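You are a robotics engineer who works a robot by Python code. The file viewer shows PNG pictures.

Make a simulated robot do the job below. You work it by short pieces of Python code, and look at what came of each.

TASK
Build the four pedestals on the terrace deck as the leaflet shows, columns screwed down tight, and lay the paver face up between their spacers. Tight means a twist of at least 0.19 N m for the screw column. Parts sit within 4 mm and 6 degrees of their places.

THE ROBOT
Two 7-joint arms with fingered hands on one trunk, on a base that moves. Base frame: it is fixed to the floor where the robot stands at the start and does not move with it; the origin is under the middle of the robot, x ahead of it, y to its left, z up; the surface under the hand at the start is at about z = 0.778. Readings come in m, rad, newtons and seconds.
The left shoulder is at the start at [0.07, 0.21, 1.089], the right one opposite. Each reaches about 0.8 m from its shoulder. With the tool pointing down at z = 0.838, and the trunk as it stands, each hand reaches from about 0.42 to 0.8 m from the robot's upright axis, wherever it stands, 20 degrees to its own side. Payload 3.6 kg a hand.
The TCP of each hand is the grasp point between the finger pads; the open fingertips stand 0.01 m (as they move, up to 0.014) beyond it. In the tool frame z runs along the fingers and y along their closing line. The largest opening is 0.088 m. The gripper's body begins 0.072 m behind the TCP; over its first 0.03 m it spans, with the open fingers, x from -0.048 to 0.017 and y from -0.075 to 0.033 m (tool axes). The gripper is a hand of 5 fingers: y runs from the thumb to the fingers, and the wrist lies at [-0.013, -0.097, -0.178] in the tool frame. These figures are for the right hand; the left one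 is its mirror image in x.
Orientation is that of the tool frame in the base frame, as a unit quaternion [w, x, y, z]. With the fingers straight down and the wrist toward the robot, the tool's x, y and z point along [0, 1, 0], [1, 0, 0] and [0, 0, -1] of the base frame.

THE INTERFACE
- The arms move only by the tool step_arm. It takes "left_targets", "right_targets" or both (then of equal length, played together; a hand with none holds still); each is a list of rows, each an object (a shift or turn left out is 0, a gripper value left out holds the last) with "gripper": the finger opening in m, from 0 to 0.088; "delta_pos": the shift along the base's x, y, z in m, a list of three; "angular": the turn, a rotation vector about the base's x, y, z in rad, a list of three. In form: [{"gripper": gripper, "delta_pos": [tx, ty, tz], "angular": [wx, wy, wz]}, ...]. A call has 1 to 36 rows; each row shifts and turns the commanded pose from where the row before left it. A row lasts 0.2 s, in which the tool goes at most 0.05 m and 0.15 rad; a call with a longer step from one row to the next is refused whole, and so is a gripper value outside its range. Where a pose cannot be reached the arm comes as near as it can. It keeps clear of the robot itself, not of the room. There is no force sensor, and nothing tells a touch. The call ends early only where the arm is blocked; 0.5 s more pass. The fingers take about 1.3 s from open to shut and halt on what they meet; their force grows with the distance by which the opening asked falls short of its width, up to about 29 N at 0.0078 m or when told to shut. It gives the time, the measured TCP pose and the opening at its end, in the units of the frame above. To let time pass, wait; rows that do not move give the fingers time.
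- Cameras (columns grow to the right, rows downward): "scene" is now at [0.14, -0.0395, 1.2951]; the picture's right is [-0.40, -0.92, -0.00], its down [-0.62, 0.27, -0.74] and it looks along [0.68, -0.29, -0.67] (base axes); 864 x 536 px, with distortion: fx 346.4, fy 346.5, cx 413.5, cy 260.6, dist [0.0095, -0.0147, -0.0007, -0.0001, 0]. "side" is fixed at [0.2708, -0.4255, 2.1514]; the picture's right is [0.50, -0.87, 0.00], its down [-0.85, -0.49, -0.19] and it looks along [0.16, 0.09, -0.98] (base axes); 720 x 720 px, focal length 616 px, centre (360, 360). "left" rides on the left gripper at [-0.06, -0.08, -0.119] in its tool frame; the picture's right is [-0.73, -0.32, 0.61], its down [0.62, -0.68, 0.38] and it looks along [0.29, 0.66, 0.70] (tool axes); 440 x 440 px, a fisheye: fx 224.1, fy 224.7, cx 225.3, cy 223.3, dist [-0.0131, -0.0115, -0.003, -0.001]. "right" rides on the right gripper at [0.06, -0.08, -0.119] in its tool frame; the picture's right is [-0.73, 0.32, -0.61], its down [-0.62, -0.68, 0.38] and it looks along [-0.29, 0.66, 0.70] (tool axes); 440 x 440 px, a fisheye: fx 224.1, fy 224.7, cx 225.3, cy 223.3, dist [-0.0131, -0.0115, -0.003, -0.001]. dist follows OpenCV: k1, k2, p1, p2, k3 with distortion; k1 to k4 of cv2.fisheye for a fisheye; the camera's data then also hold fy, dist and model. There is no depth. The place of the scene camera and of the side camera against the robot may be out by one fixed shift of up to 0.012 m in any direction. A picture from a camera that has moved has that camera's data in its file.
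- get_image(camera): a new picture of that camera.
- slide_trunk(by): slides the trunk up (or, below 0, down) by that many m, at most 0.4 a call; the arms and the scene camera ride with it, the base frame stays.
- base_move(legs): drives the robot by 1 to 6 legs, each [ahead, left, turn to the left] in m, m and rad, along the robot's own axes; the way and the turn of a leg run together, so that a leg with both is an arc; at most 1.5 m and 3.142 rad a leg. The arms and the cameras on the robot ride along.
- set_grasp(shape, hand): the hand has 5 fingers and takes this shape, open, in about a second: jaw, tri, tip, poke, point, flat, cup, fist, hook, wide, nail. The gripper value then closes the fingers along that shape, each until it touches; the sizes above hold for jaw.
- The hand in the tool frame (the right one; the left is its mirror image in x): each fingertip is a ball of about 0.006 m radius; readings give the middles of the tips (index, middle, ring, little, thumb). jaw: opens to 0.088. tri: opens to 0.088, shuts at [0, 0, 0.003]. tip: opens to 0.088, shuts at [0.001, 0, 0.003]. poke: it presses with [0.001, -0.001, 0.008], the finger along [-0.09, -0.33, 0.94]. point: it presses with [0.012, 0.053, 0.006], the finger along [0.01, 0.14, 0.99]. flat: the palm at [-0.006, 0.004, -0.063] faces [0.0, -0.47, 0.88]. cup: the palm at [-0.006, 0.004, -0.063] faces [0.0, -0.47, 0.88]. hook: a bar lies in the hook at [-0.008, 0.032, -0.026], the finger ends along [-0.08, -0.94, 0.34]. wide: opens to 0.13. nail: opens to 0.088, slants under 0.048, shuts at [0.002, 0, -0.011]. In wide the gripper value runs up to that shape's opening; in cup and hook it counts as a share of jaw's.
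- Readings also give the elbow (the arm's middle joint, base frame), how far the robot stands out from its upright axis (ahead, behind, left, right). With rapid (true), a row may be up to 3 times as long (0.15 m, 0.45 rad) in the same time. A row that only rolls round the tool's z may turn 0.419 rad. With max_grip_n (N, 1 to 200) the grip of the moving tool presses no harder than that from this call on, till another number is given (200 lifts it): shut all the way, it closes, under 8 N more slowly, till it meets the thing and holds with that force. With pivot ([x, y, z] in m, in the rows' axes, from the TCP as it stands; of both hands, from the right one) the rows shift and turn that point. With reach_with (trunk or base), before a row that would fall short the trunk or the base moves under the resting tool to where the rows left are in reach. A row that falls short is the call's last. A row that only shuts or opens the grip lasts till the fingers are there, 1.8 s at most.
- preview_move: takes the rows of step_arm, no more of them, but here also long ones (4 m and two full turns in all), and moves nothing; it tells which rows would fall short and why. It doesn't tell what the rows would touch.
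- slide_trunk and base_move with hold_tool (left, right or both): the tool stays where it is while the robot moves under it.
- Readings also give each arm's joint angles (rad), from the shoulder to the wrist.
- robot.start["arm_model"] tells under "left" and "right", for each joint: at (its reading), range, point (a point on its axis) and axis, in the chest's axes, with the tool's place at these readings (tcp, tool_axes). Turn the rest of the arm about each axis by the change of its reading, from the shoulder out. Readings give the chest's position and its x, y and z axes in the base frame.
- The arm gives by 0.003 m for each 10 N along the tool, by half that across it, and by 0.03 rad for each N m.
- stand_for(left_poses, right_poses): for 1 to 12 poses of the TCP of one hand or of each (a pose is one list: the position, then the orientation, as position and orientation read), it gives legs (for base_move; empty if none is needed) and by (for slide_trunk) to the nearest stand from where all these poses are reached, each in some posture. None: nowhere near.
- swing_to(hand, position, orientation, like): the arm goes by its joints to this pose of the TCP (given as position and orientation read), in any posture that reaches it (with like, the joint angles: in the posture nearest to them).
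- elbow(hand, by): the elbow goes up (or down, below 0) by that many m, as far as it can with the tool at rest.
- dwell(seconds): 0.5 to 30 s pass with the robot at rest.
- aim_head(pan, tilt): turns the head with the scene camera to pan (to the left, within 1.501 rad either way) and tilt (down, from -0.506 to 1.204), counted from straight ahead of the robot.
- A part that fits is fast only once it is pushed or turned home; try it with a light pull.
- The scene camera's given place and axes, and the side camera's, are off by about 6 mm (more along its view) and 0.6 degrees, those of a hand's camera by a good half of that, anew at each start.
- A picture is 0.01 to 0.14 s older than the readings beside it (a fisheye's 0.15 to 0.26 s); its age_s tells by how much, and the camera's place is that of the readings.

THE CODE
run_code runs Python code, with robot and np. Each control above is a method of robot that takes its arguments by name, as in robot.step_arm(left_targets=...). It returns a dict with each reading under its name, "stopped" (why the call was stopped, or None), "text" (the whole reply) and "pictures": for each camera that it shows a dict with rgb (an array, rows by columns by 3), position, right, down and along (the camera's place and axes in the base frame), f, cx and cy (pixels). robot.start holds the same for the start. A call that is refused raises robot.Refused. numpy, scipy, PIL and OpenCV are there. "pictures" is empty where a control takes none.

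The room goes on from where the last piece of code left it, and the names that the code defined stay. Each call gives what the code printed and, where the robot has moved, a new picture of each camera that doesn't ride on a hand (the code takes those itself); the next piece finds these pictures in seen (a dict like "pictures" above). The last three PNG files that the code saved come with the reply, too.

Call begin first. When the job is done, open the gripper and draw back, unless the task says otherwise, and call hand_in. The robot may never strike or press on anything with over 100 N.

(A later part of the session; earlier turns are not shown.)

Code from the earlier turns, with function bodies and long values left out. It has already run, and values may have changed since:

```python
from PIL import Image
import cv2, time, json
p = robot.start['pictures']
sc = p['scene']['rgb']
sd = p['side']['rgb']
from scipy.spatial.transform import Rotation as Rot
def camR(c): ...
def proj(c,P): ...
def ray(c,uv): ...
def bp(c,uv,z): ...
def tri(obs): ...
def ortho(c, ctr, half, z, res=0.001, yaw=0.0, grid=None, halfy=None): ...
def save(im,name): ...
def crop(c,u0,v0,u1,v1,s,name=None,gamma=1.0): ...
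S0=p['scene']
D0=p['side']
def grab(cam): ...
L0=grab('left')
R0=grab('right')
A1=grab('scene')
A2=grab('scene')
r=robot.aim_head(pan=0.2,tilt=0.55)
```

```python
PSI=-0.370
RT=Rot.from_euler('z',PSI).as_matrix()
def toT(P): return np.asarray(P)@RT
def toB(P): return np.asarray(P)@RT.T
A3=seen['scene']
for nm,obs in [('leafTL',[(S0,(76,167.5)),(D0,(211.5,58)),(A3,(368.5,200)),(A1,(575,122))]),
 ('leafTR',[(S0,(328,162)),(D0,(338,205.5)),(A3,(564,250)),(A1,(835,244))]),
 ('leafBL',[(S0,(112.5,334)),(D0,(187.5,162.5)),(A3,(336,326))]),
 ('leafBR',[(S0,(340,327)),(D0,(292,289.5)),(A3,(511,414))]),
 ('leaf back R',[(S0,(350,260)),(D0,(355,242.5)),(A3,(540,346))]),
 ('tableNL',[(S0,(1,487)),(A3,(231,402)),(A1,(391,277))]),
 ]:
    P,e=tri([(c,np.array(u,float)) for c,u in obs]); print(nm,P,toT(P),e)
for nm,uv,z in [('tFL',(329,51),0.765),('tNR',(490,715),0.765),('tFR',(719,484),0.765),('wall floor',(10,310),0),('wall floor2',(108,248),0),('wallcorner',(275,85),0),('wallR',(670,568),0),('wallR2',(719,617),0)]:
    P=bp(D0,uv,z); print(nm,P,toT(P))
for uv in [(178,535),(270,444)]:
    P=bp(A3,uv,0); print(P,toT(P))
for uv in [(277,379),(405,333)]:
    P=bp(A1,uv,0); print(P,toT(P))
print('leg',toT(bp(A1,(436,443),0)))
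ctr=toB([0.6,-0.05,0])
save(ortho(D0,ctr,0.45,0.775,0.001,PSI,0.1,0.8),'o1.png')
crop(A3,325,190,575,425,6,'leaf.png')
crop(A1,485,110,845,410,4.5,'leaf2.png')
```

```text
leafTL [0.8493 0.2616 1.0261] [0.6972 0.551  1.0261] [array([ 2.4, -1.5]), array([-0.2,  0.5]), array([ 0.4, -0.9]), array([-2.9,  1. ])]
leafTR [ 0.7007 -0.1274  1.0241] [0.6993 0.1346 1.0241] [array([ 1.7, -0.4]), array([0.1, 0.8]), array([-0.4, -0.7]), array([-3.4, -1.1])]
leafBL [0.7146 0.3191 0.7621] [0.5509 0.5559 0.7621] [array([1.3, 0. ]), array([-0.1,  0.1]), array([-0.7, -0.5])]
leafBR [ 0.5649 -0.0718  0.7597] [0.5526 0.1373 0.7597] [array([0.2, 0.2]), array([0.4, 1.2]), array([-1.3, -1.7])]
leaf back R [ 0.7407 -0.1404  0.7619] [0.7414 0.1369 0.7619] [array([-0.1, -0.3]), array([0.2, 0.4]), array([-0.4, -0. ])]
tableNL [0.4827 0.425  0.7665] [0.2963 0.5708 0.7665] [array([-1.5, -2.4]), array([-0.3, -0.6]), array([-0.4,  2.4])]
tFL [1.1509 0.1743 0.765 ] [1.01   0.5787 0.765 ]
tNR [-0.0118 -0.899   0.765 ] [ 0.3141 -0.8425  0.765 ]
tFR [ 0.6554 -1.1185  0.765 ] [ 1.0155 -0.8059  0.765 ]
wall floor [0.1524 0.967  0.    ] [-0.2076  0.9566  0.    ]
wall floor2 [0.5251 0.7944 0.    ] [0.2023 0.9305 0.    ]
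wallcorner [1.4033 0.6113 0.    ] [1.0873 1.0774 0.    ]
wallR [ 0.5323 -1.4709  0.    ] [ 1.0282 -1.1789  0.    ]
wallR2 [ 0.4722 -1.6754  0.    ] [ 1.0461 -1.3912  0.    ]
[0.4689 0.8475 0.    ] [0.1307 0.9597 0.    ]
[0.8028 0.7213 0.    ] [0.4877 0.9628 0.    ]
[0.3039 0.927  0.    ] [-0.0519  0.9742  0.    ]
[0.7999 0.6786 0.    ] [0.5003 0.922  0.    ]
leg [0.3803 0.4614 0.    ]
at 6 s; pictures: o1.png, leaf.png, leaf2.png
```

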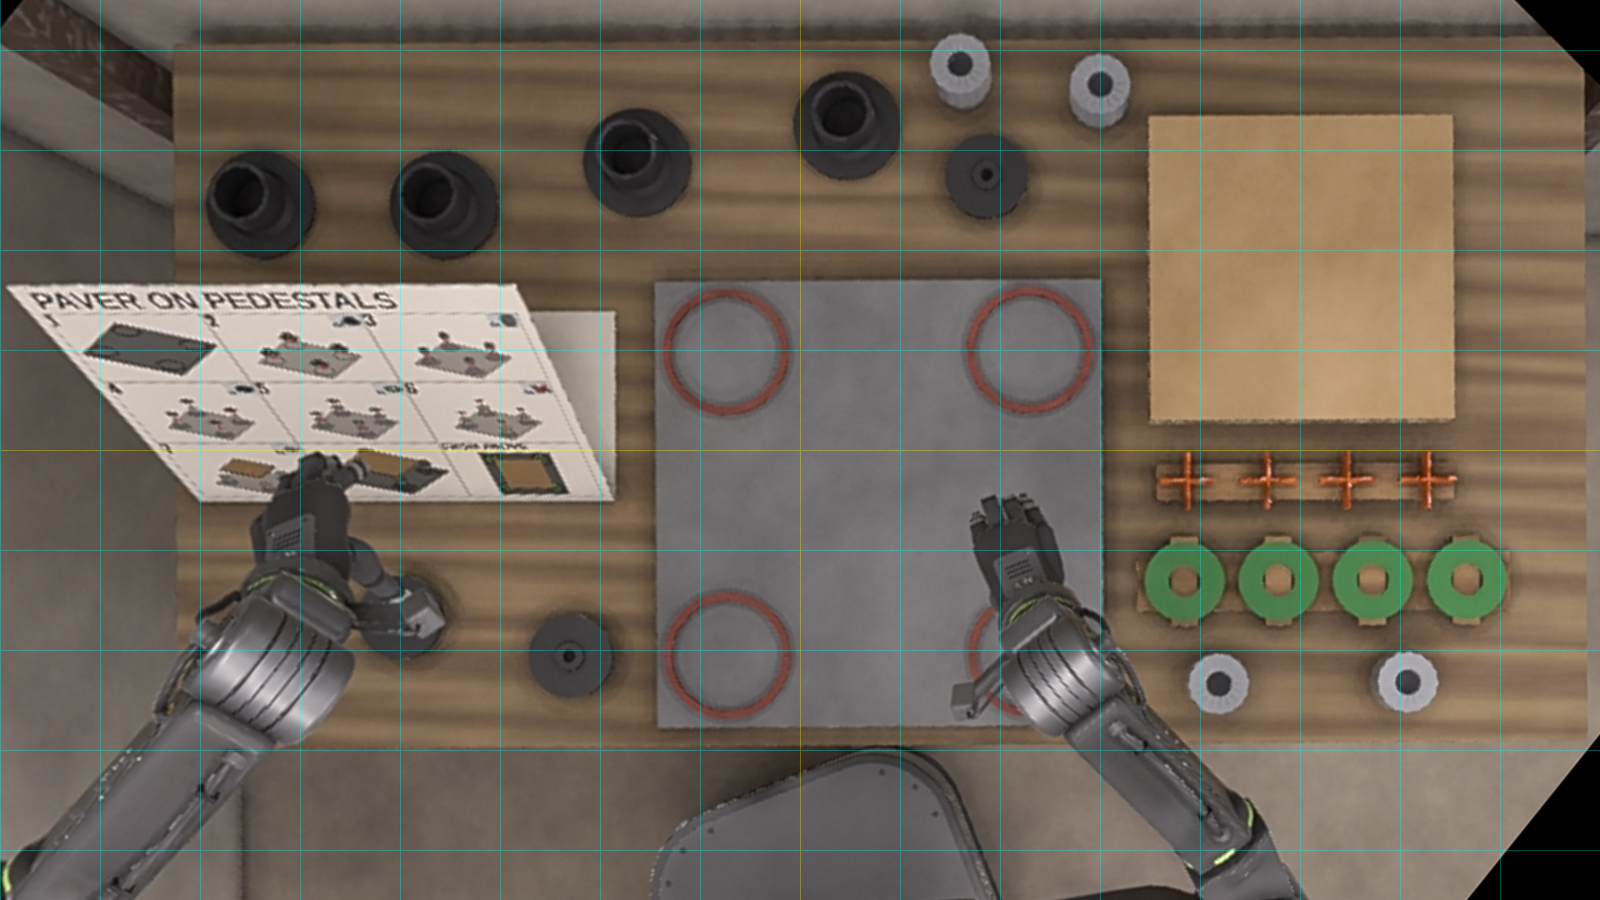

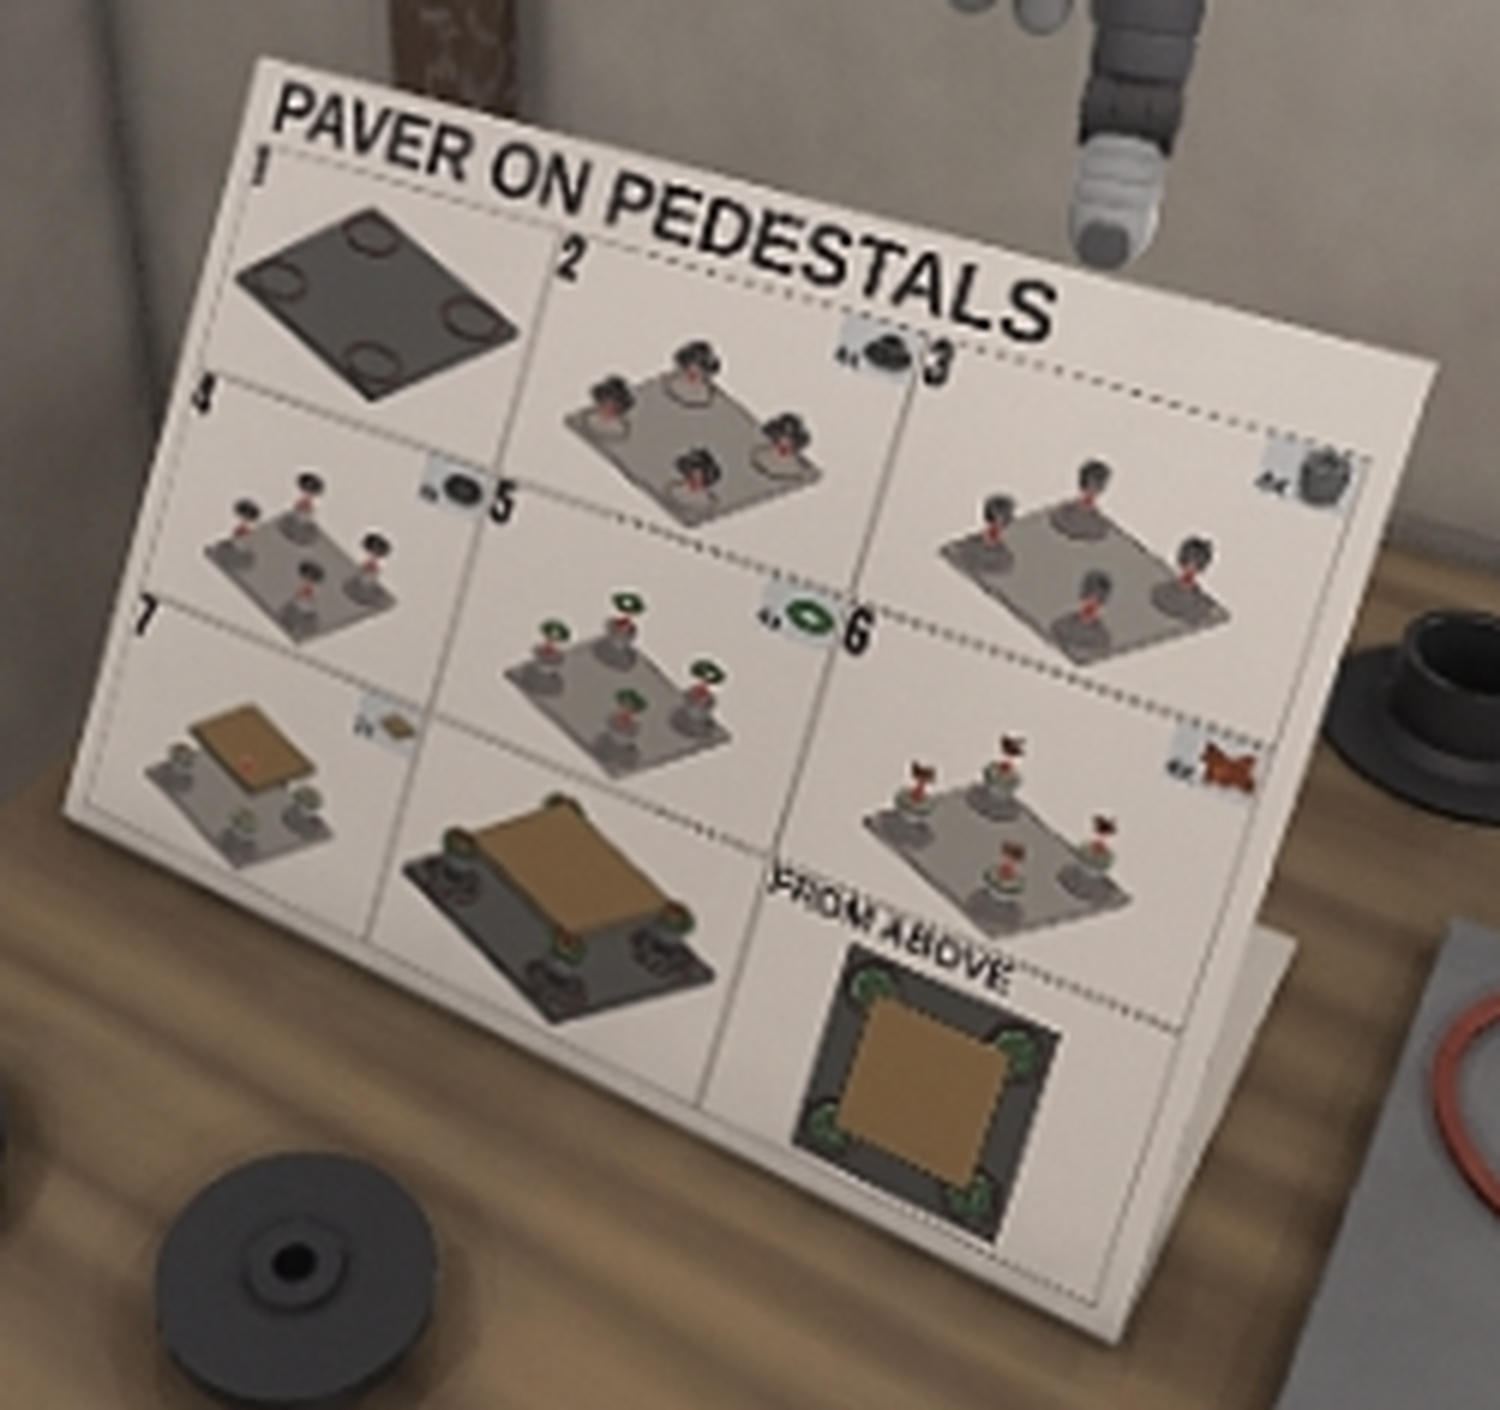

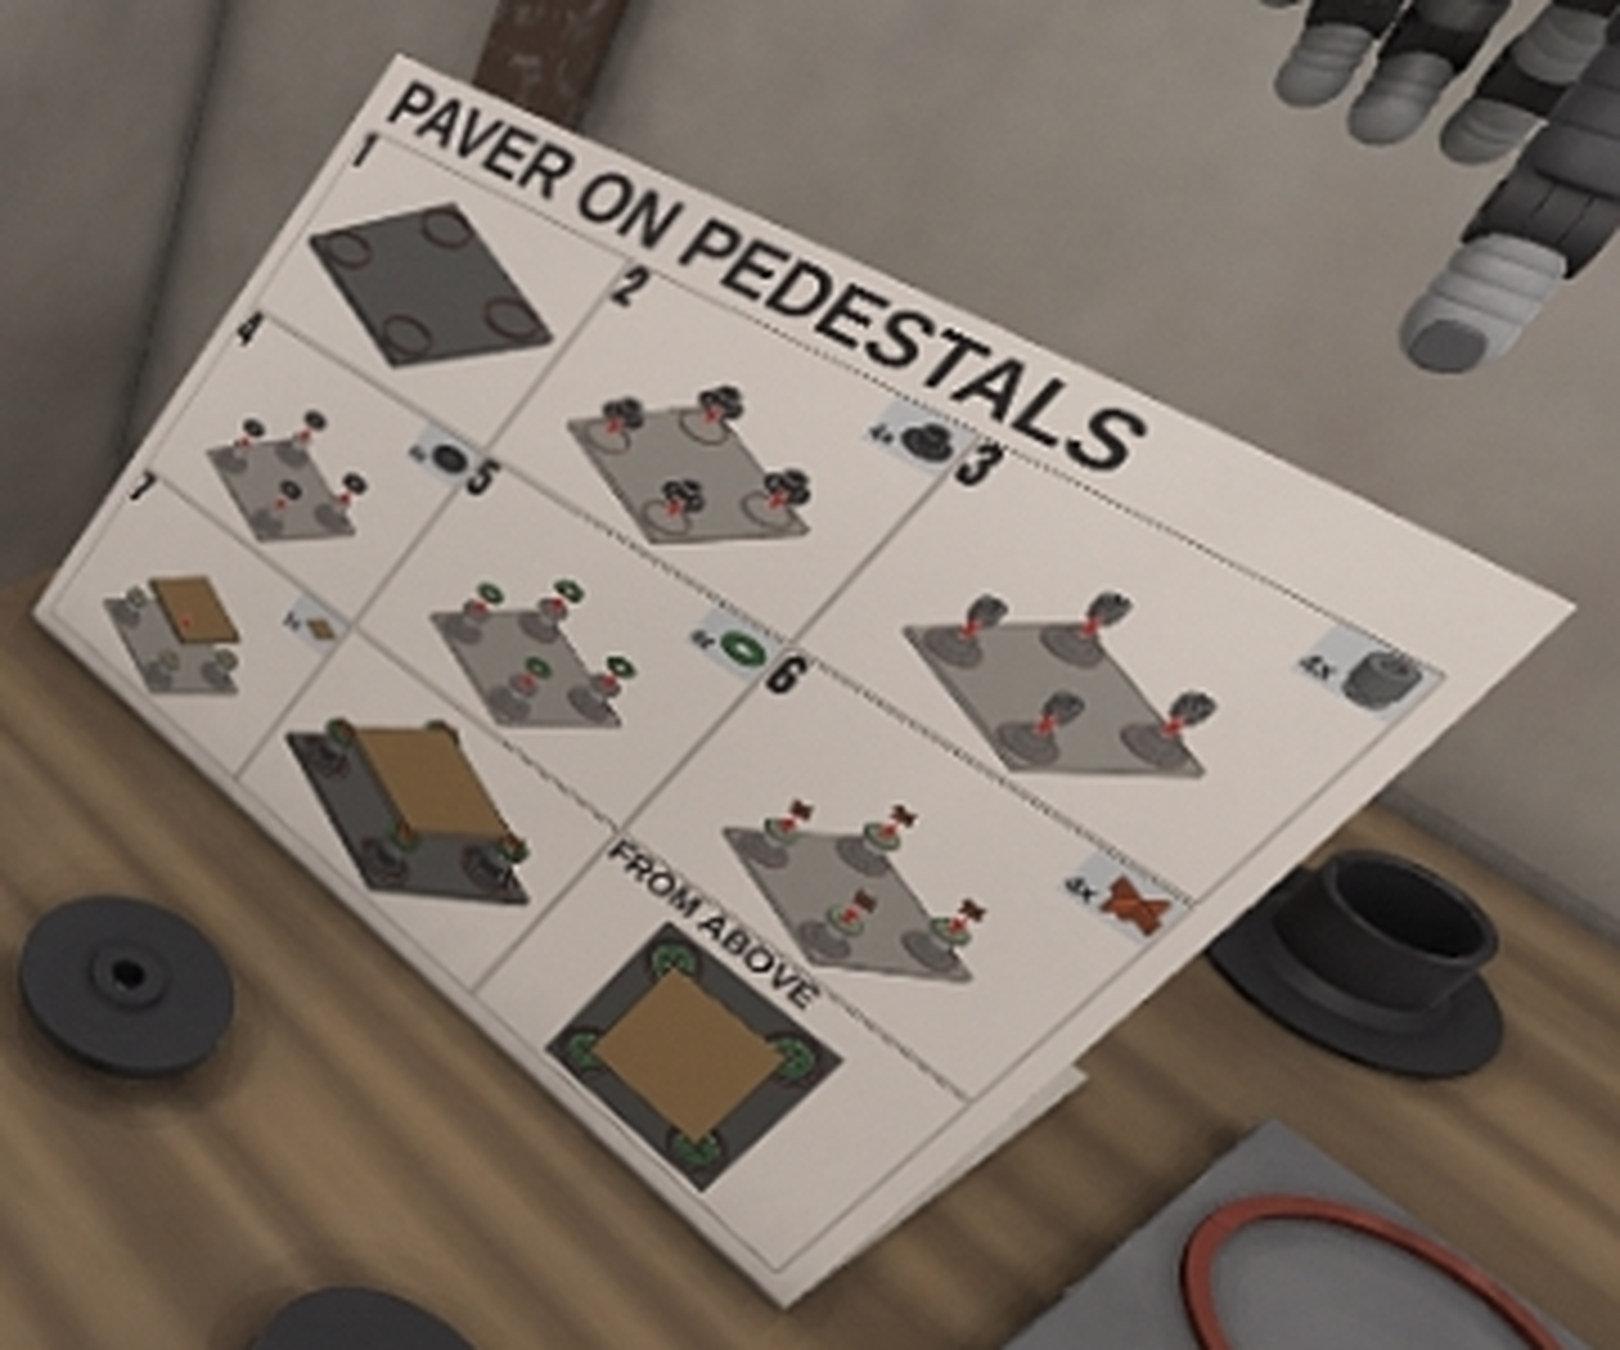

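```python
from scipy.optimize import least_squares, minimize
AM={h:{k:np.array(v) for k,v in robot.start['arm_model'][h].items()} for h in ('left','right')}
def rodr(a,t):
    K=np.array([[0,-a[2],a[1]],[a[2],0,-a[0]],[-a[1],a[0],0]]); return np.eye(3)+np.sin(t)*K+(1-np.cos(t))*K@K
for h in AM:
    AM[h]['axis']=AM[h]['axis']/np.linalg.norm(AM[h]['axis'],axis=1,keepdims=True)
    u,s,vt=np.linalg.svd(AM[h]['tool_axes'].T); AM[h]['R0']=u@vt
def fk(h,q):
    m=AM[h]; R=np.eye(3); t=np.zeros(3); pts=[]; axs=[]
    for i in range(7):
        pts.append(R@m['point'][i]+t); axs.append(R@m['axis'][i])
        Ri=rodr(m['axis'][i],q[i]-m['at'][i]); ti=m['point'][i]-Ri@m['point'][i]
        t=R@ti+t; R=R@Ri
    return R@m['tcp']+t, R@m['R0'], np.array(pts), np.array(axs)
for h in AM:
    P,R,pts,axs=fk(h,np.zeros(7)); print(h,P,'\n',R,'\n',pts,'\n',axs)
def q2R(q): return Rot.from_quat([q[1],q[2],q[3],q[0]]).as_matrix()
def R2q(R):
    q=Rot.from_matrix(R).as_quat(); return [float(q[3]),float(q[0]),float(q[1]),float(q[2])]
RDOWN=np.array([[0,1,0],[1,0,0],[0,0,-1.]])
def Rz(a): return Rot.from_euler('z',a).as_matrix()
# chest outline in side picture
for uv,z in [((180,467),1.17),((50,385),1.17),((102,551),1.1),((30,505),1.1),((283,470),0.25),((200,400),0.25),((265,440),0.25)]:
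    print(uv,bp(D0,uv,z))
crop(seen['side'],0,340,340,700,4,'c1.png')
```

```text
left [ 0.0403  0.1978 -0.7983] 
 [[ 0.0002  0.7992 -0.601 ]
 [ 1.     -0.0007 -0.0006]
 [-0.0009 -0.601  -0.7992]] 
 [[ 0.069   0.1432 -0.0001]
 [ 0.069   0.2112 -0.0002]
 [ 0.0691  0.2111 -0.0922]
 [ 0.0986  0.2109 -0.3069]
 [ 0.0696  0.2108 -0.4   ]
 [ 0.0697  0.2107 -0.5981]
 [ 0.0699  0.2106 -0.6531]] 
 [[ 0.     -1.      0.0008]
 [ 1.      0.      0.0009]
 [-0.001   0.0008  1.    ]
 [-0.     -1.      0.0009]
 [-0.001   0.0009  1.    ]
 [-0.     -1.      0.0009]
 [-0.001   0.0009  1.    ]]
right [ 0.0401 -0.1974 -0.7982] 
 [[-0.0001  0.7991 -0.6012]
 [ 1.     -0.0003 -0.0005]
 [-0.0006 -0.6012 -0.7991]] 
 [[ 0.069  -0.1415  0.0001]
 [ 0.069  -0.2094  0.0002]
 [ 0.069  -0.2095 -0.0918]
 [ 0.0983 -0.2096 -0.3066]
 [ 0.0694 -0.2097 -0.3998]
 [ 0.0695 -0.2098 -0.5978]
 [ 0.0697 -0.2099 -0.6528]] 
 [[ 0.     -1.      0.0008]
 [-1.      0.     -0.001 ]
 [ 0.001  -0.0007 -1.    ]
 [ 0.0001 -1.      0.0007]
 [ 0.001  -0.0007 -1.    ]
 [ 0.0001 -1.      0.0007]
 [ 0.0009 -0.0006 -1.    ]]
(180, 467) [ 0.1433 -0.1726  1.17  ]
(50, 385) [0.1476 0.0799 1.17  ]
(102, 551) [-0.0437 -0.1182  1.1   ]
(30, 505) [-0.0429  0.0273  1.1   ]
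(283, 470) [ 0.173  -0.2116  0.25  ]
(200, 400) [0.2268 0.123  0.25  ]
(265, 440) [ 0.2228 -0.1166  0.25  ]
at 6 s; pictures: c1.png
```

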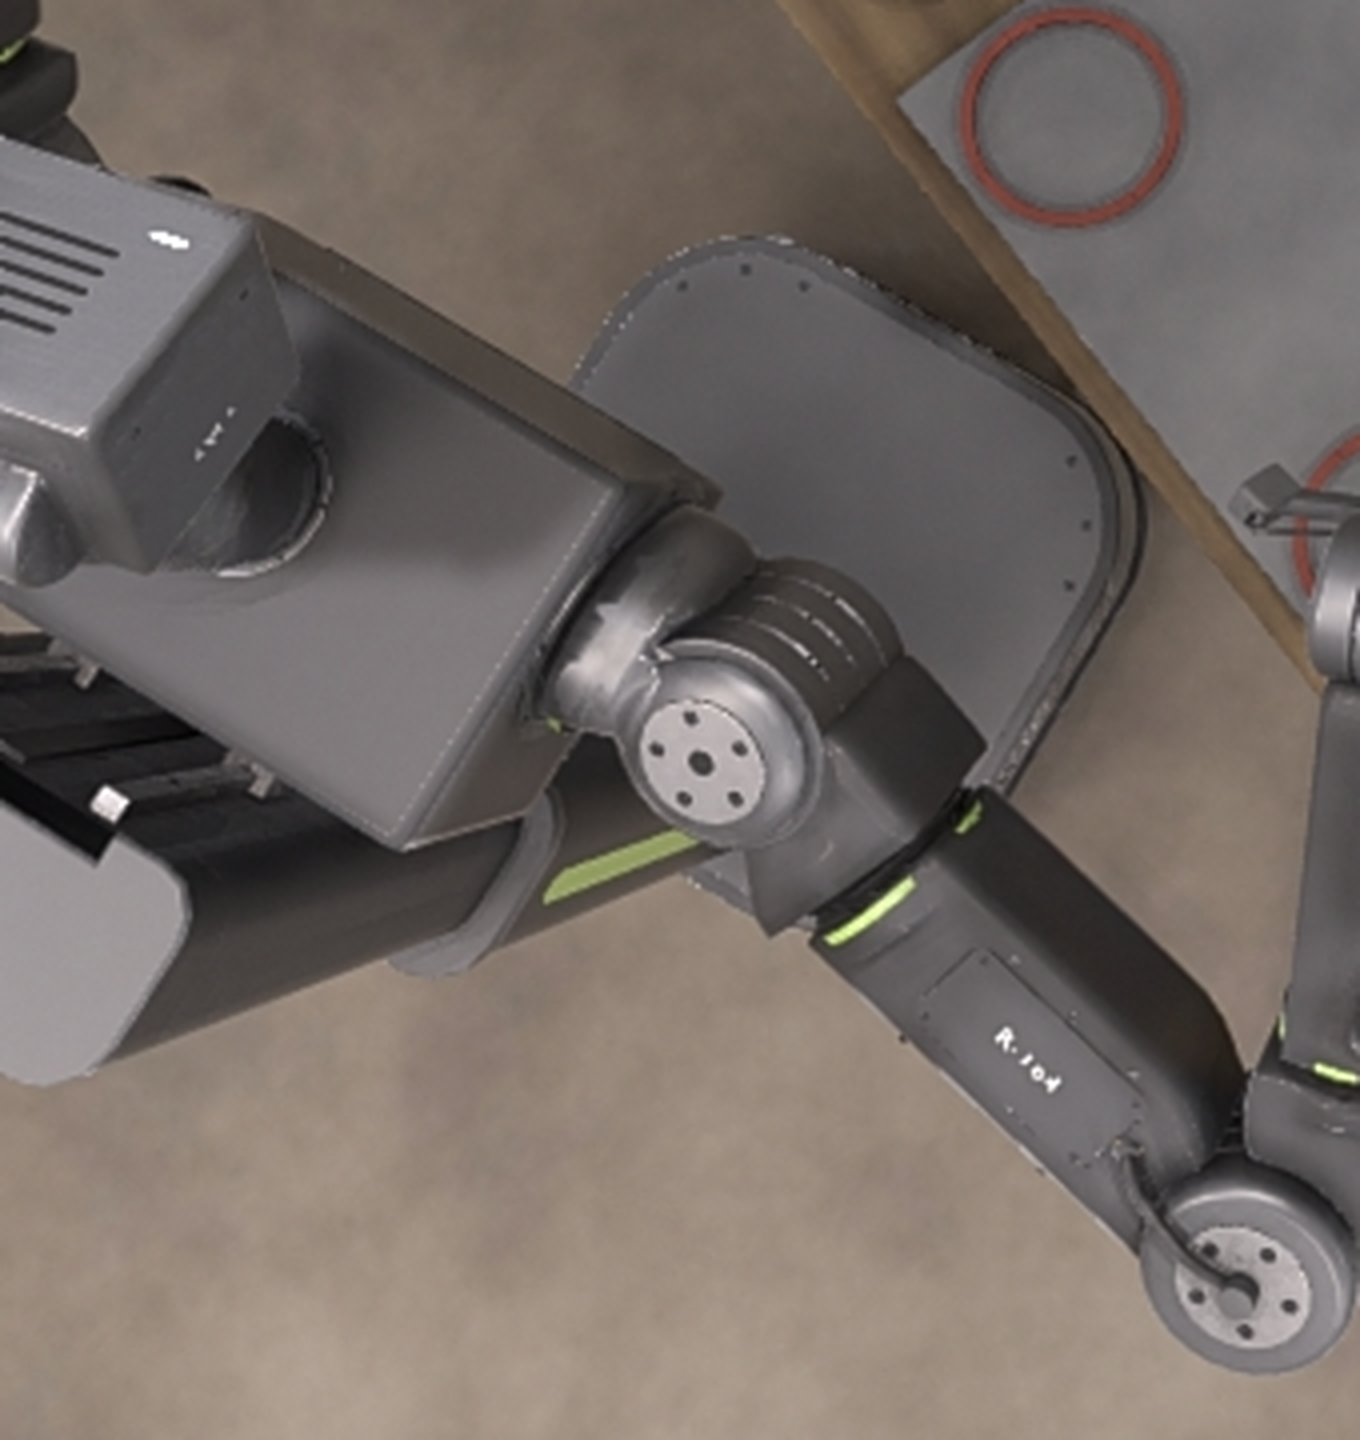

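```python
import warnings; warnings.filterwarnings('ignore')
G={}
for h in AM:
    P,R,pts,axs=fk(h,np.zeros(7))
    G[h]=dict(S=pts[1],e=pts[3]-pts[1],w=pts[5]-pts[3],wt=R.T@(pts[5]-P),R0=R,sg=1 if h=='left' else -1,rng=AM[h]['range'])
def Ry(a): return Rot.from_euler('y',a).as_matrix()
def Rx(a): return Rot.from_euler('x',a).as_matrix()
def ik_all(h,P,R,n=72):
    # P,R in chest frame -> array of joint solutions within limits
    g=G[h]; W=P+R@g['wt']; d=W-g['S']; L=np.linalg.norm(d); s=g['sg']
    qs=np.linspace(g['rng'][3][0],g['rng'][3][1],400)
    w=g['w']; v=np.stack([g['e'][0]+w[0]*np.cos(qs)-w[2]*np.sin(qs),np.zeros_like(qs),g['e'][2]+w[0]*np.sin(qs)+w[2]*np.cos(qs)],1)
    Ls=np.linalg.norm(v,axis=1); i0=np.argmax(Ls)
    if L>Ls[i0] or L<Ls[-1]: return np.zeros((0,7))
    q4=np.interp(-L,-Ls[i0:],qs[i0:]); v=g['e']+Ry(-q4)@w; v[1]=0
    a=v/np.linalg.norm(v); b=d/L; ax=np.cross(a,b); sn=np.linalg.norm(ax)
    R1=rodr(ax/max(sn,1e-9),np.arctan2(sn,a@b))
    ph=np.linspace(0,2*np.pi,n,endpoint=False)
    RS=Rot.from_rotvec(ph[:,None]*b)*Rot.from_matrix(R1)
    E=RS.as_euler('YXZ')
    RW=(RS*Rot.from_euler('y',-q4)).inv()*Rot.from_matrix(R@g['R0'].T)
    F=RW.as_euler('ZYZ')
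    wrap=lambda x:(x+np.pi)%(2*np.pi)-np.pi
    out=[]
    for E_ in (E,np.stack([E[:,0]+np.pi,np.pi-E[:,1],E[:,2]+np.pi],1)):
        for F_ in (F,np.stack([F[:,0]+np.pi,-F[:,1],F[:,2]+np.pi],1)):
            q=wrap(np.stack([-E_[:,0],s*E_[:,1],s*E_[:,2],np.full(n,q4),s*F_[:,0],-F_[:,1],s*F_[:,2]],1))
            ok=np.all((q>=g['rng'][:,0])&(q<=g['rng'][:,1]),1); out.append(q[ok])
    return np.vstack(out)
def margin(h,q):
    r=G[h]['rng']; return np.minimum(q-r[:,0],r[:,1]-q).min(-1)
# stand = (X,Y,heading in table frame, chest z)
def c2T(st,P): return np.asarray(P)@Rz(st[2]).T+np.array([st[0],st[1],st[3]])
def T2c(st,P): return (np.asarray(P)-np.array([st[0],st[1],st[3]]))@Rz(st[2])
def spheres(h,q,st):
    P,R,pts,axs=fk(h,q); s=-G[h]['sg']; L=[]
    for t in np.linspace(0.3,1,6): L.append((*(pts[1]+(pts[3]-pts[1])*t),0.065))
    for t in np.linspace(0.15,0.85,6): L.append((*(pts[3]+(pts[5]-pts[3])*t),0.052))
    L.append((*pts[5],0.062)); L.append((*pts[6],0.045))
    for p_,r_ in [((-0.013*s,-0.03,-0.09),0.04),((-0.013*s,0.005,-0.065),0.038),((0.065*s,-0.088,-0.128),0.027),((-0.013*s,0.04,-0.03),0.028),((0,-0.04,-0.04),0.02)]:
        L.append((*(P+R@np.array(p_)),r_))
    L=np.array(L); L[:,:3]=c2T(st,L[:,:3]); return L
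def d_leaf(C):
    # distance to the leaflet taken as a solid prism
    poly=np.array([[0.548,0.76],[0.745,0.76],[0.703,1.028],[0.693,1.028]])
    p2=C[:,[0,2]]; dm=np.full(len(C),9.); ins=np.ones(len(C),bool)
    for i in range(4):
        a=poly[i]; b=poly[(i+1)%4]; t=np.clip((p2-a)@(b-a)/((b-a)@(b-a)),0,1)
        dm=np.minimum(dm,np.linalg.norm(p2-a-t[:,None]*(b-a),axis=1)); ins&=((b-a)[0]*(p2-a)[:,1]-(b-a)[1]*(p2-a)[:,0])>0
    dm=np.where(ins,0,dm); dy=np.maximum(np.maximum(0.133-C[:,1],C[:,1]-0.558),0)
    return np.hypot(dm,dy)
def clear(h,q,st):
    L=spheres(h,q,st); C=L[:,:3]; r=L[:,3]
    dl=(d_leaf(C)-r).min(); dw=min((1.02-C[:,0]-r).min(),(0.93-C[:,1]-r).min())
    dt=(np.where(C[:,0]>0.3-r,C[:,2]-0.778-r,1))[:-2].min()
    return np.array([dl,dw,dt])
def Rtool(yaw,tilt=0,roll=0):  # table frame; tilt>0 brings the wrist over the TCP
    return Rz(yaw)@Ry(tilt)@Rx(roll)@RDOWN
def sols(h,st,P,R,n=72): return ik_all(h,T2c(st,P),Rz(st[2]).T@R,n)
# test
r0=robot.start
for h in AM:
    P,R,_,_=fk(h,np.array(r0[h+'_joint angles'])); Q=ik_all(h,P,R,720)
    i=np.argmin(np.abs(Q-np.array(r0[h+'_joint angles'])).sum(1)); print(Q[i],r0[h+'_joint angles'],len(Q))
print('wrist dir',Rtool(0,0.4)@G['left']['wt'])
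res=[]
for X in (0.08,0.12):
  for zc in (1.2,1.3,1.39):
    for Y in (0.2,0.3,0.4):
      for yaw in (-90,-60,-30,0,45,90):
        for tilt in (0,0.3):
          st=(X,Y,0,zc); Q=sols('left',st,np.array([0.845,0.49,0.80]),Rtool(np.radians(yaw),tilt),36)
          if len(Q):
            c=np.array([clear('left',q,st).min() for q in Q]); i=np.argmax(c); res.append((round(c[i],3),X,Y,zc,yaw,tilt,round(margin('left',Q[i]),2)))
res.sort(reverse=True); print(len(res)); print(*res[:15],sep='\n')
```

```text
[ 2.3823  0.2542 -1.7947  1.4642  1.7523 -1.4092  1.1786] [2.379, 0.253, -1.792, 1.464, 1.749, -1.41, 1.18] 216
[-1.0605  1.1658  1.5214  2.3319  1.4905 -1.409   0.3603] [-1.056, 1.166, 1.517, 2.332, 1.489, -1.41, 0.361] 467
wrist dir [-0.02    0.0126  0.2014]
0
at 6 s; pictures: none, as the robot has not moved
```

```python
ST={}
def upd(r):
    global ST
    if 'left_position' in r: ST=r
    if r.get('stopped'): print('STOPPED:',r['stopped'])
    return r
def stand():
    x,y,hd=ST['robot x, y, heading']; c=toT(np.array(ST['chest position'])); ax=np.array(ST['chest axes'])
    return (c[0],c[1],np.arctan2(ax[0,1],ax[0,0])-PSI,c[2])
r=upd(robot.slide_trunk(by=0.2))
D1=grab('side')
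r=upd(robot.base_move(legs=[[0,0,PSI-0.003]]))
print(r['text']); print(stand())
r=upd(robot.aim_head(pan=0.0,tilt=1.2)); A4=grab('scene')
r=upd(robot.aim_head(pan=0.7,tilt=1.2)); A5=grab('scene')
save(np.vstack([A4['rgb'],A5['rgb']]),'room.png')
r=upd(robot.aim_head(pan=0.0,tilt=0.85))
crop(D1,0,340,340,700,3,'c1.png')
```

```text
clock: 10.6
left_position: [0.479, -0.1947, 1.3746]
left_orientation: [-0.002, 0.825, 0.565, 0.001]
left_grip_width: 0.0879
left_shape: jaw
left_fingertips: [[-0.0047, 0.0495, 0.0029], [0.0084, 0.0502, 0.0035], [0.0225, 0.0497, -0.0004], [0.0354, 0.0472, -0.0165], [0.0, -0.0499, 0.0008]]
left_joint angles: [2.381, 0.251, -1.792, 1.457, 1.752, -1.414, 1.175]
left_elbow: [0.3585, 0.1386, 1.5051]
right_position: [0.1662, -0.5107, 1.1911]
right_orientation: [-0.002, 0.825, 0.565, 0.0]
right_grip_width: 0.0877
right_shape: jaw
right_fingertips: [[0.0049, 0.0491, 0.0018], [-0.0092, 0.0503, 0.0031], [-0.0234, 0.0502, 0.0001], [-0.0364, 0.0479, -0.0159], [-0.0004, -0.0497, 0.0012]]
right_joint angles: [-1.054, 1.169, 1.524, 2.328, 1.494, -1.415, 0.361]
right_elbow: [-0.1942, -0.4657, 1.2376]
trunk travel left (down, up): [-0.823, 0.117]
robot x, y, heading: [0.0047, 0.0007, -0.372]
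stands out: [0.581, 0.267, 0.327, 0.565]
chest position: [0.0018, -0.0009, 1.287]
chest axes: [[0.9323, -0.3618, -0.001], [0.3618, 0.9323, 0.0004], [0.0008, -0.0008, 1.0]]
head pan, tilt: [0.199, 0.552]
(np.float64(0.0020036431108593276), np.float64(-0.0001881868335084994), np.float64(-0.00018195891195371683), np.float64(1.287))
at 15 s; pictures: scene, side, room.png, c1.png
```

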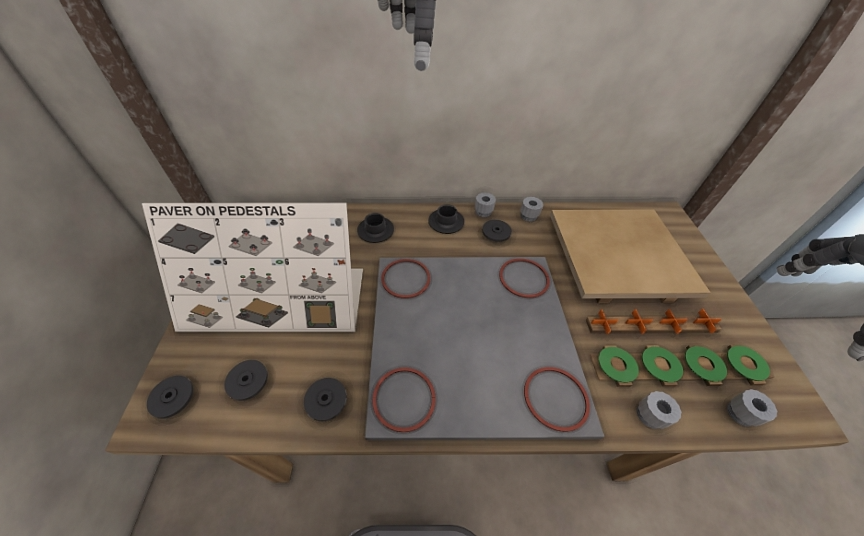

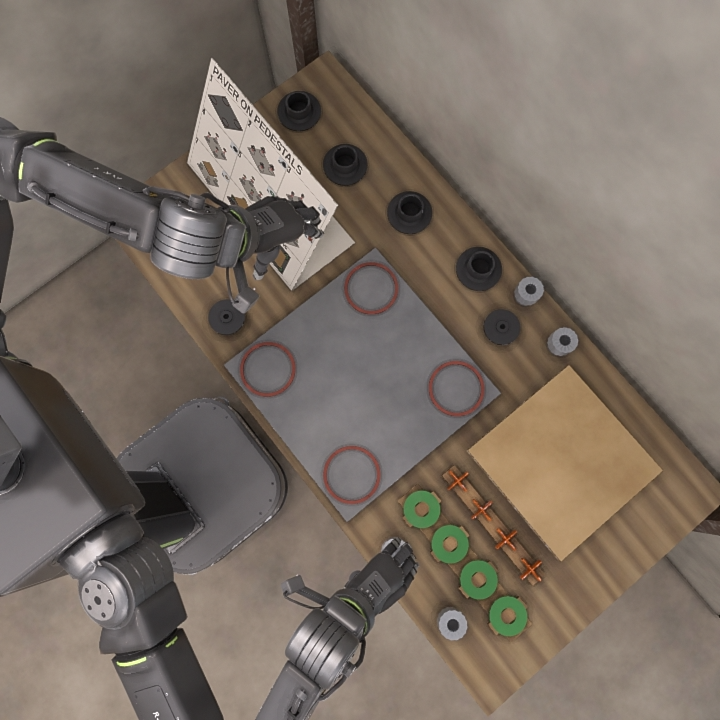

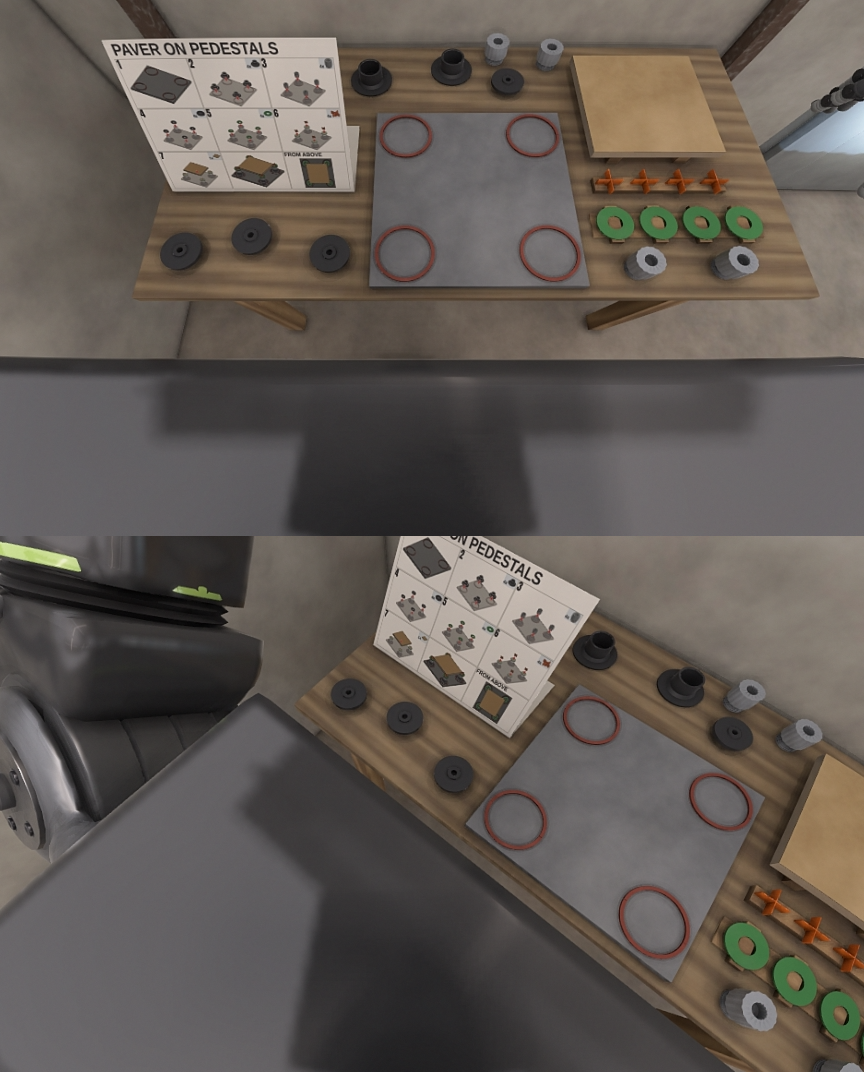

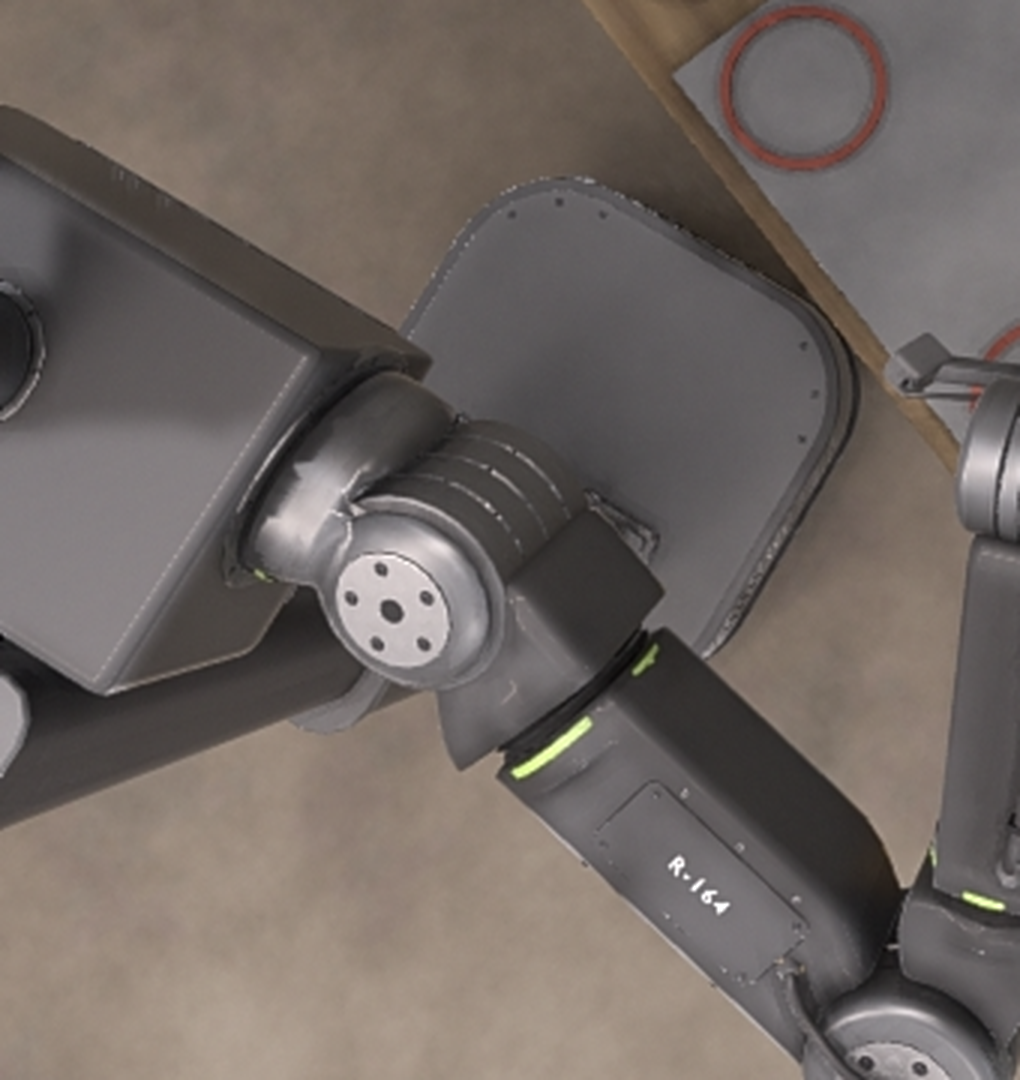

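```python
def shifted(c,d):
    c=dict(c); c['position']=np.asarray(c['position'])+np.asarray(d); return c
for nm,a,b in [('upper rear',(100,552),(34.3,571)),('lower rear',(136.3,540.8),(83.3,557.3)),('front',(180,463.3),(144,460)),('top front',(155,461),(102.5,457.5)),('shoulder cap',(175.5,530.7),(130.7,543.5))]:
    P,e=tri([(D0,np.array(a)),(shifted(D1,[0,0,-0.1973]),np.array(b))]); print(nm,P-[0,0,1.0897],e)
for z in (0.1,0.15,0.2,0.25,0.3):
    print(z,bp(D0,(186.5,407.2),z),bp(D0,(271.5,471.2),z),'outer',bp(D0,(286,462),z-0.05),bp(D0,(240,420),z),bp(D0,(262,520),z-0.05))
D2=seen['side']; A6=seen['scene']
for z in (0.1,0.2): print('col front',toT(bp(D2,(162,464),z)),toT(bp(D2,(203,524),z)))
for c,uv in [(A6,(289,482)),(A6,(293,463)),(A6,(613,481)),(A6,(609,463)),(A4,(303,331)),(A4,(306,317)),(A4,(589,329))]: print('leg',toT(bp(c,uv,0)))
for c,uv in [(A6,(108,451)),(A6,(846,443)),(A4,(134,297)),(A4,(818,295))]: print('table corner',toT(bp(c,uv,0.765)))
crop(D2,0,340,340,720,3,'c1.png',0.7)
```

```text
upper rear [-0.0311 -0.1316  0.0622] [array([0. , 0.1]), array([-0. , -0.1])]
lower rear [-0.001  -0.1603  0.017 ] [array([0.1, 0.6]), array([-0.2, -0.7])]
front [ 0.124  -0.1183 -0.1152] [array([ 0. , -0.2]), array([-0. ,  0.2])]
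top front [ 0.1334 -0.1387  0.0973] [array([-0. ,  0.3]), array([ 0.1, -0.4])]
shoulder cap [ 0.0491 -0.2102  0.0354] [array([-0., -0.]), array([0. , 0.1])]
0.1 [0.1803 0.1922 0.1   ] [ 0.1432 -0.1641  0.1   ] outer [ 0.1905 -0.184   0.05  ] [0.2336 0.0146 0.1   ] [-0.0112 -0.2138  0.05  ]
0.15 [0.1825 0.1772 0.15  ] [ 0.1463 -0.1704  0.15  ] outer [ 0.1924 -0.1897  0.1   ] [0.2345 0.0039 0.15  ] [-0.0045 -0.2188  0.1   ]
0.2 [0.1847 0.1621 0.2   ] [ 0.1494 -0.1768  0.2   ] outer [ 0.1943 -0.1955  0.15  ] [ 0.2354 -0.0068  0.2   ] [ 0.0022 -0.2239  0.15  ]
0.25 [0.1869 0.1471 0.25  ] [ 0.1525 -0.1832  0.25  ] outer [ 0.1962 -0.2012  0.2   ] [ 0.2363 -0.0175  0.25  ] [ 0.0089 -0.2289  0.2   ]
0.3 [0.1891 0.132  0.3   ] [ 0.1556 -0.1896  0.3   ] outer [ 0.1981 -0.207   0.25  ] [ 0.2372 -0.0283  0.3   ] [ 0.0157 -0.2339  0.25  ]
col front [-0.0737  0.1426  0.1   ] [-0.0811 -0.0964  0.1   ]
col front [-0.0503  0.1211  0.2   ] [-0.0573 -0.1063  0.2   ]
leg [0.3679 0.4541 0.    ]
leg [0.4292 0.4534 0.    ]
leg [ 0.3692 -0.7293  0.    ]
leg [ 0.4277 -0.7358  0.    ]
leg [0.365  0.4623 0.    ]
leg [0.424  0.4566 0.    ]
leg [ 0.3763 -0.7328  0.    ]
table corner [0.2974 0.5702 0.765 ]
table corner [ 0.2996 -0.8374  0.765 ]
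table corner [0.3012 0.5747 0.765 ]
table corner [ 0.3074 -0.8452  0.765 ]
at 15 s; pictures: c1.png
```

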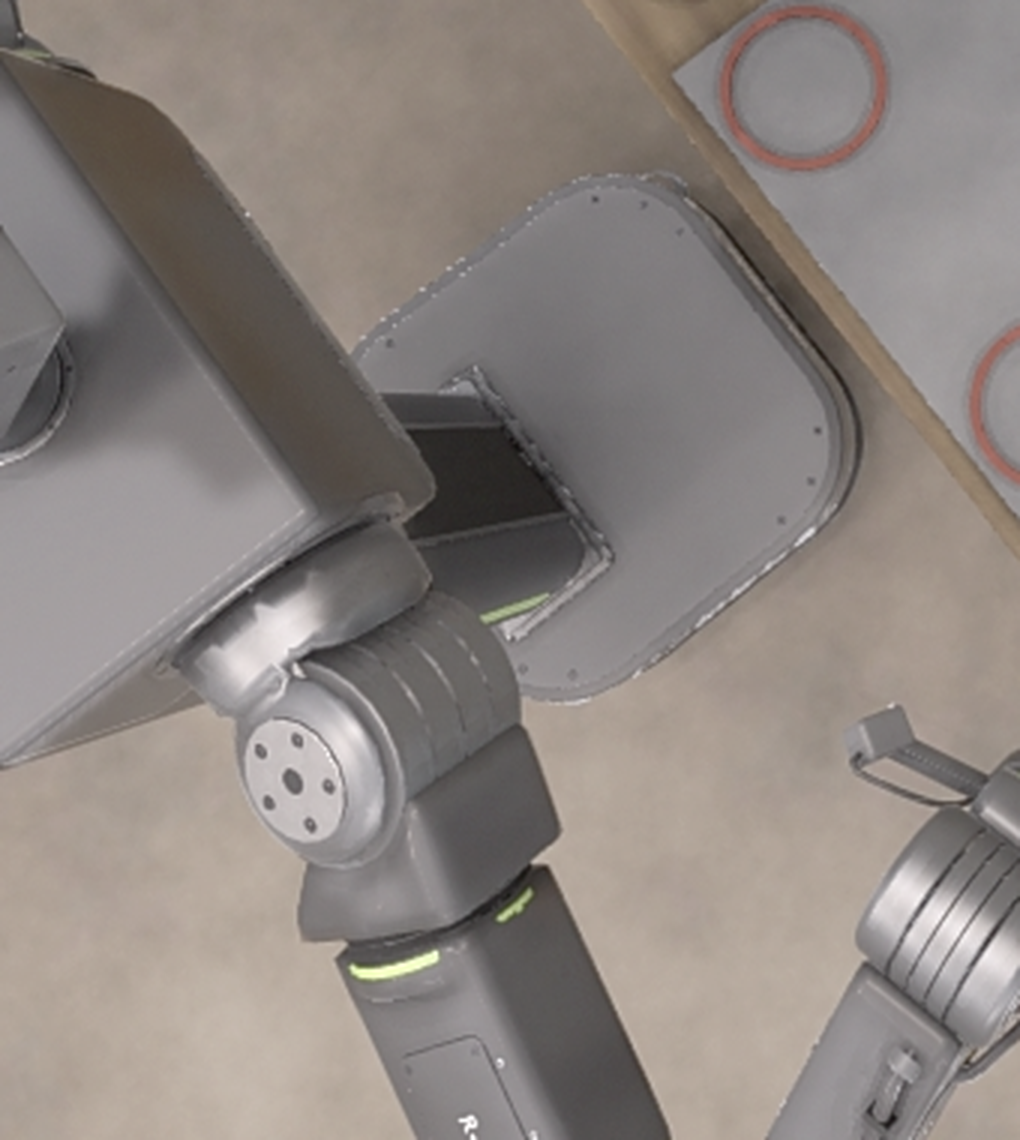

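```python
def stand_clear(st):
    # base plate against legs, column against table edge, walls
    legs=np.array([[0.36,0.45,0],[0.36,0.525,0],[0.43,0.45,0],[0.36,-0.725,0],[0.36,-0.8,0],[0.43,-0.725,0]])
    l=np.abs(T2c((st[0],st[1],st[2],0),legs))[:,:2]; qd=l-np.array([0.26-0.08,0.24-0.08])
    d=(np.linalg.norm(np.maximum(qd,0),axis=1)+np.minimum(qd.max(1),0)-0.08).min()
    col=c2T((st[0],st[1],st[2],0),np.array([[-0.04,0.125,0],[-0.04,-0.125,0],[-0.27,0.125,0],[-0.27,-0.125,0]]))
    return min(d,0.295-col[:,0].max(),0.93-st[1]-0.3)
def search(P,h,Xs,Ys,Hs,Zs,yaws,tilts,rolls,n=24,top=12):
    res=[]
    for X in Xs:
     for Y in Ys:
      for H in Hs:
        if stand_clear((X,Y,H,0))<0.025: continue
        for zc in Zs:
         for yaw in yaws:
          for tilt in tilts:
           for roll in rolls:
            st=(X,Y,H,zc); Q=sols(h,st,np.array(P),Rtool(np.radians(yaw),tilt,roll),n)
            if len(Q): Q=Q[margin(h,Q)>0.08]
            if len(Q):
                c=np.array([clear(h,q,st)[:2].min() for q in Q]); i=np.argmax(c); res.append((round(float(c[i]),3),X,Y,H,zc,yaw,tilt,roll,np.round(Q[i],2).tolist()))
    res.sort(reverse=True); print(len(res)); print(*res[:top],sep='\n'); return res
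t=time.time()
res=search([0.845,0.49,0.80],'left',(0.22,0.29),(0.05,0.12,0.18),(0,-0.3,-0.6),(1.2,1.3,1.38),(-90,-45,0,45,70,90),(0,0.25),(0,),top=25)
print(time.time()-t)
```

```text
236
(0.042, 0.22, 0.12, -0.6, 1.2, 90, 0.25, 0, [1.68, 0.62, 2.45, 1.27, 0.56, 0.44, -2.16])
(0.04, 0.22, 0.18, -0.6, 1.2, 90, 0.25, 0, [1.64, 0.39, 2.37, 1.39, 0.85, 0.48, -2.25])
(0.037, 0.22, 0.18, -0.6, 1.2, -90, 0.25, 0, [1.55, 0.71, 2.44, 1.01, -1.86, -1.2, -2.63])
(0.034, 0.22, 0.18, -0.6, 1.3, 90, 0.25, 0, [1.19, 1.15, -2.27, 1.06, 1.56, -0.8, 2.27])
(0.034, 0.22, 0.12, -0.6, 1.2, 70, 0.25, 0, [1.7, 0.62, 2.44, 1.34, 0.97, 0.32, -2.89])
(0.033, 0.22, 0.18, -0.6, 1.2, 70, 0.25, 0, [1.65, 0.39, 2.36, 1.46, -1.9, -0.38, 0.18])
(0.032, 0.22, 0.05, -0.6, 1.2, 90, 0.25, 0, [1.55, 0.75, 2.4, 1.07, 0.74, 0.55, -2.34])
(0.031, 0.22, 0.18, -0.6, 1.2, 90, 0, 0, [1.63, 0.32, 2.45, 1.4, 0.12, 0.39, -1.5])
(0.03, 0.29, 0.18, 0, 1.2, -90, 0.25, 0, [1.55, -0.01, 2.47, 0.95, 1.28, 1.15, 0.69])
(0.03, 0.22, 0.12, -0.6, 1.3, 90, 0.25, 0, [1.19, 0.56, 2.46, 0.91, 0.98, 0.56, -2.19])
(0.03, 0.22, 0.12, -0.6, 1.2, 90, 0, 0, [1.56, 0.43, 2.38, 1.32, 0.36, 0.37, -1.77])
(0.03, 0.22, 0.05, -0.6, 1.2, 90, 0, 0, [1.58, 0.67, 2.47, 1.16, 0.07, 0.37, -1.69])
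(0.028, 0.22, 0.18, -0.6, 1.38, 90, 0.25, 0, [0.86, 0.81, -2.37, 0.49, 2.15, -0.67, 1.93])
(0.027, 0.22, 0.18, -0.6, 1.2, 45, 0.25, 0, [1.78, 0.54, 2.48, 1.5, 1.67, 0.26, 2.31])
(0.026, 0.22, 0.05, -0.6, 1.2, 70, 0.25, 0, [1.57, 0.76, 2.38, 1.14, -2.07, -0.46, 0.15])
(0.025, 0.22, 0.18, -0.6, 1.3, -90, 0.25, 0, [0.89, 1.03, -2.21, 0.44, 0.02, 1.02, 0.95])
(0.025, 0.22, 0.12, -0.6, 1.3, 70, 0.25, 0, [1.21, 0.55, 2.46, 1.0, 1.32, 0.45, -2.85])
(0.024, 0.29, 0.18, 0, 1.3, 90, 0.25, 0, [1.34, 0.38, -2.46, 0.89, 1.65, -0.9, 2.27])
(0.024, 0.22, 0.12, -0.6, 1.2, 45, 0.25, 0, [1.7, 0.65, 2.41, 1.38, 1.59, 0.38, 2.37])
(0.023, 0.29, 0.05, 0, 1.2, 90, 0.25, 0, [1.57, 0.01, 2.43, 1.06, 0.59, 0.59, -2.08])
(0.023, 0.22, 0.18, -0.6, 1.38, 70, 0.25, 0, [0.91, 0.88, -2.4, 0.67, 1.92, -0.48, 1.82])
(0.023, 0.22, 0.18, -0.6, 1.3, 90, 0, 0, [1.12, 1.06, -2.18, 1.04, 1.3, -1.03, 2.49])
(0.023, 0.22, 0.18, -0.6, 1.3, 70, 0.25, 0, [1.21, 1.2, -2.3, 1.14, 1.38, -0.67, 2.1])
(0.022, 0.22, 0.18, -0.6, 1.2, 0, 0.25, 0, [1.74, 0.61, 2.43, 1.45, 1.85, 0.62, 1.4])
(0.02, 0.29, 0.12, 0, 1.2, 90, 0.25, 0, [1.55, -0.23, 2.3, 1.2, 0.84, 0.63, -2.12])
8.537104606628418
at 15 s; pictures: none, as the robot has not moved
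```

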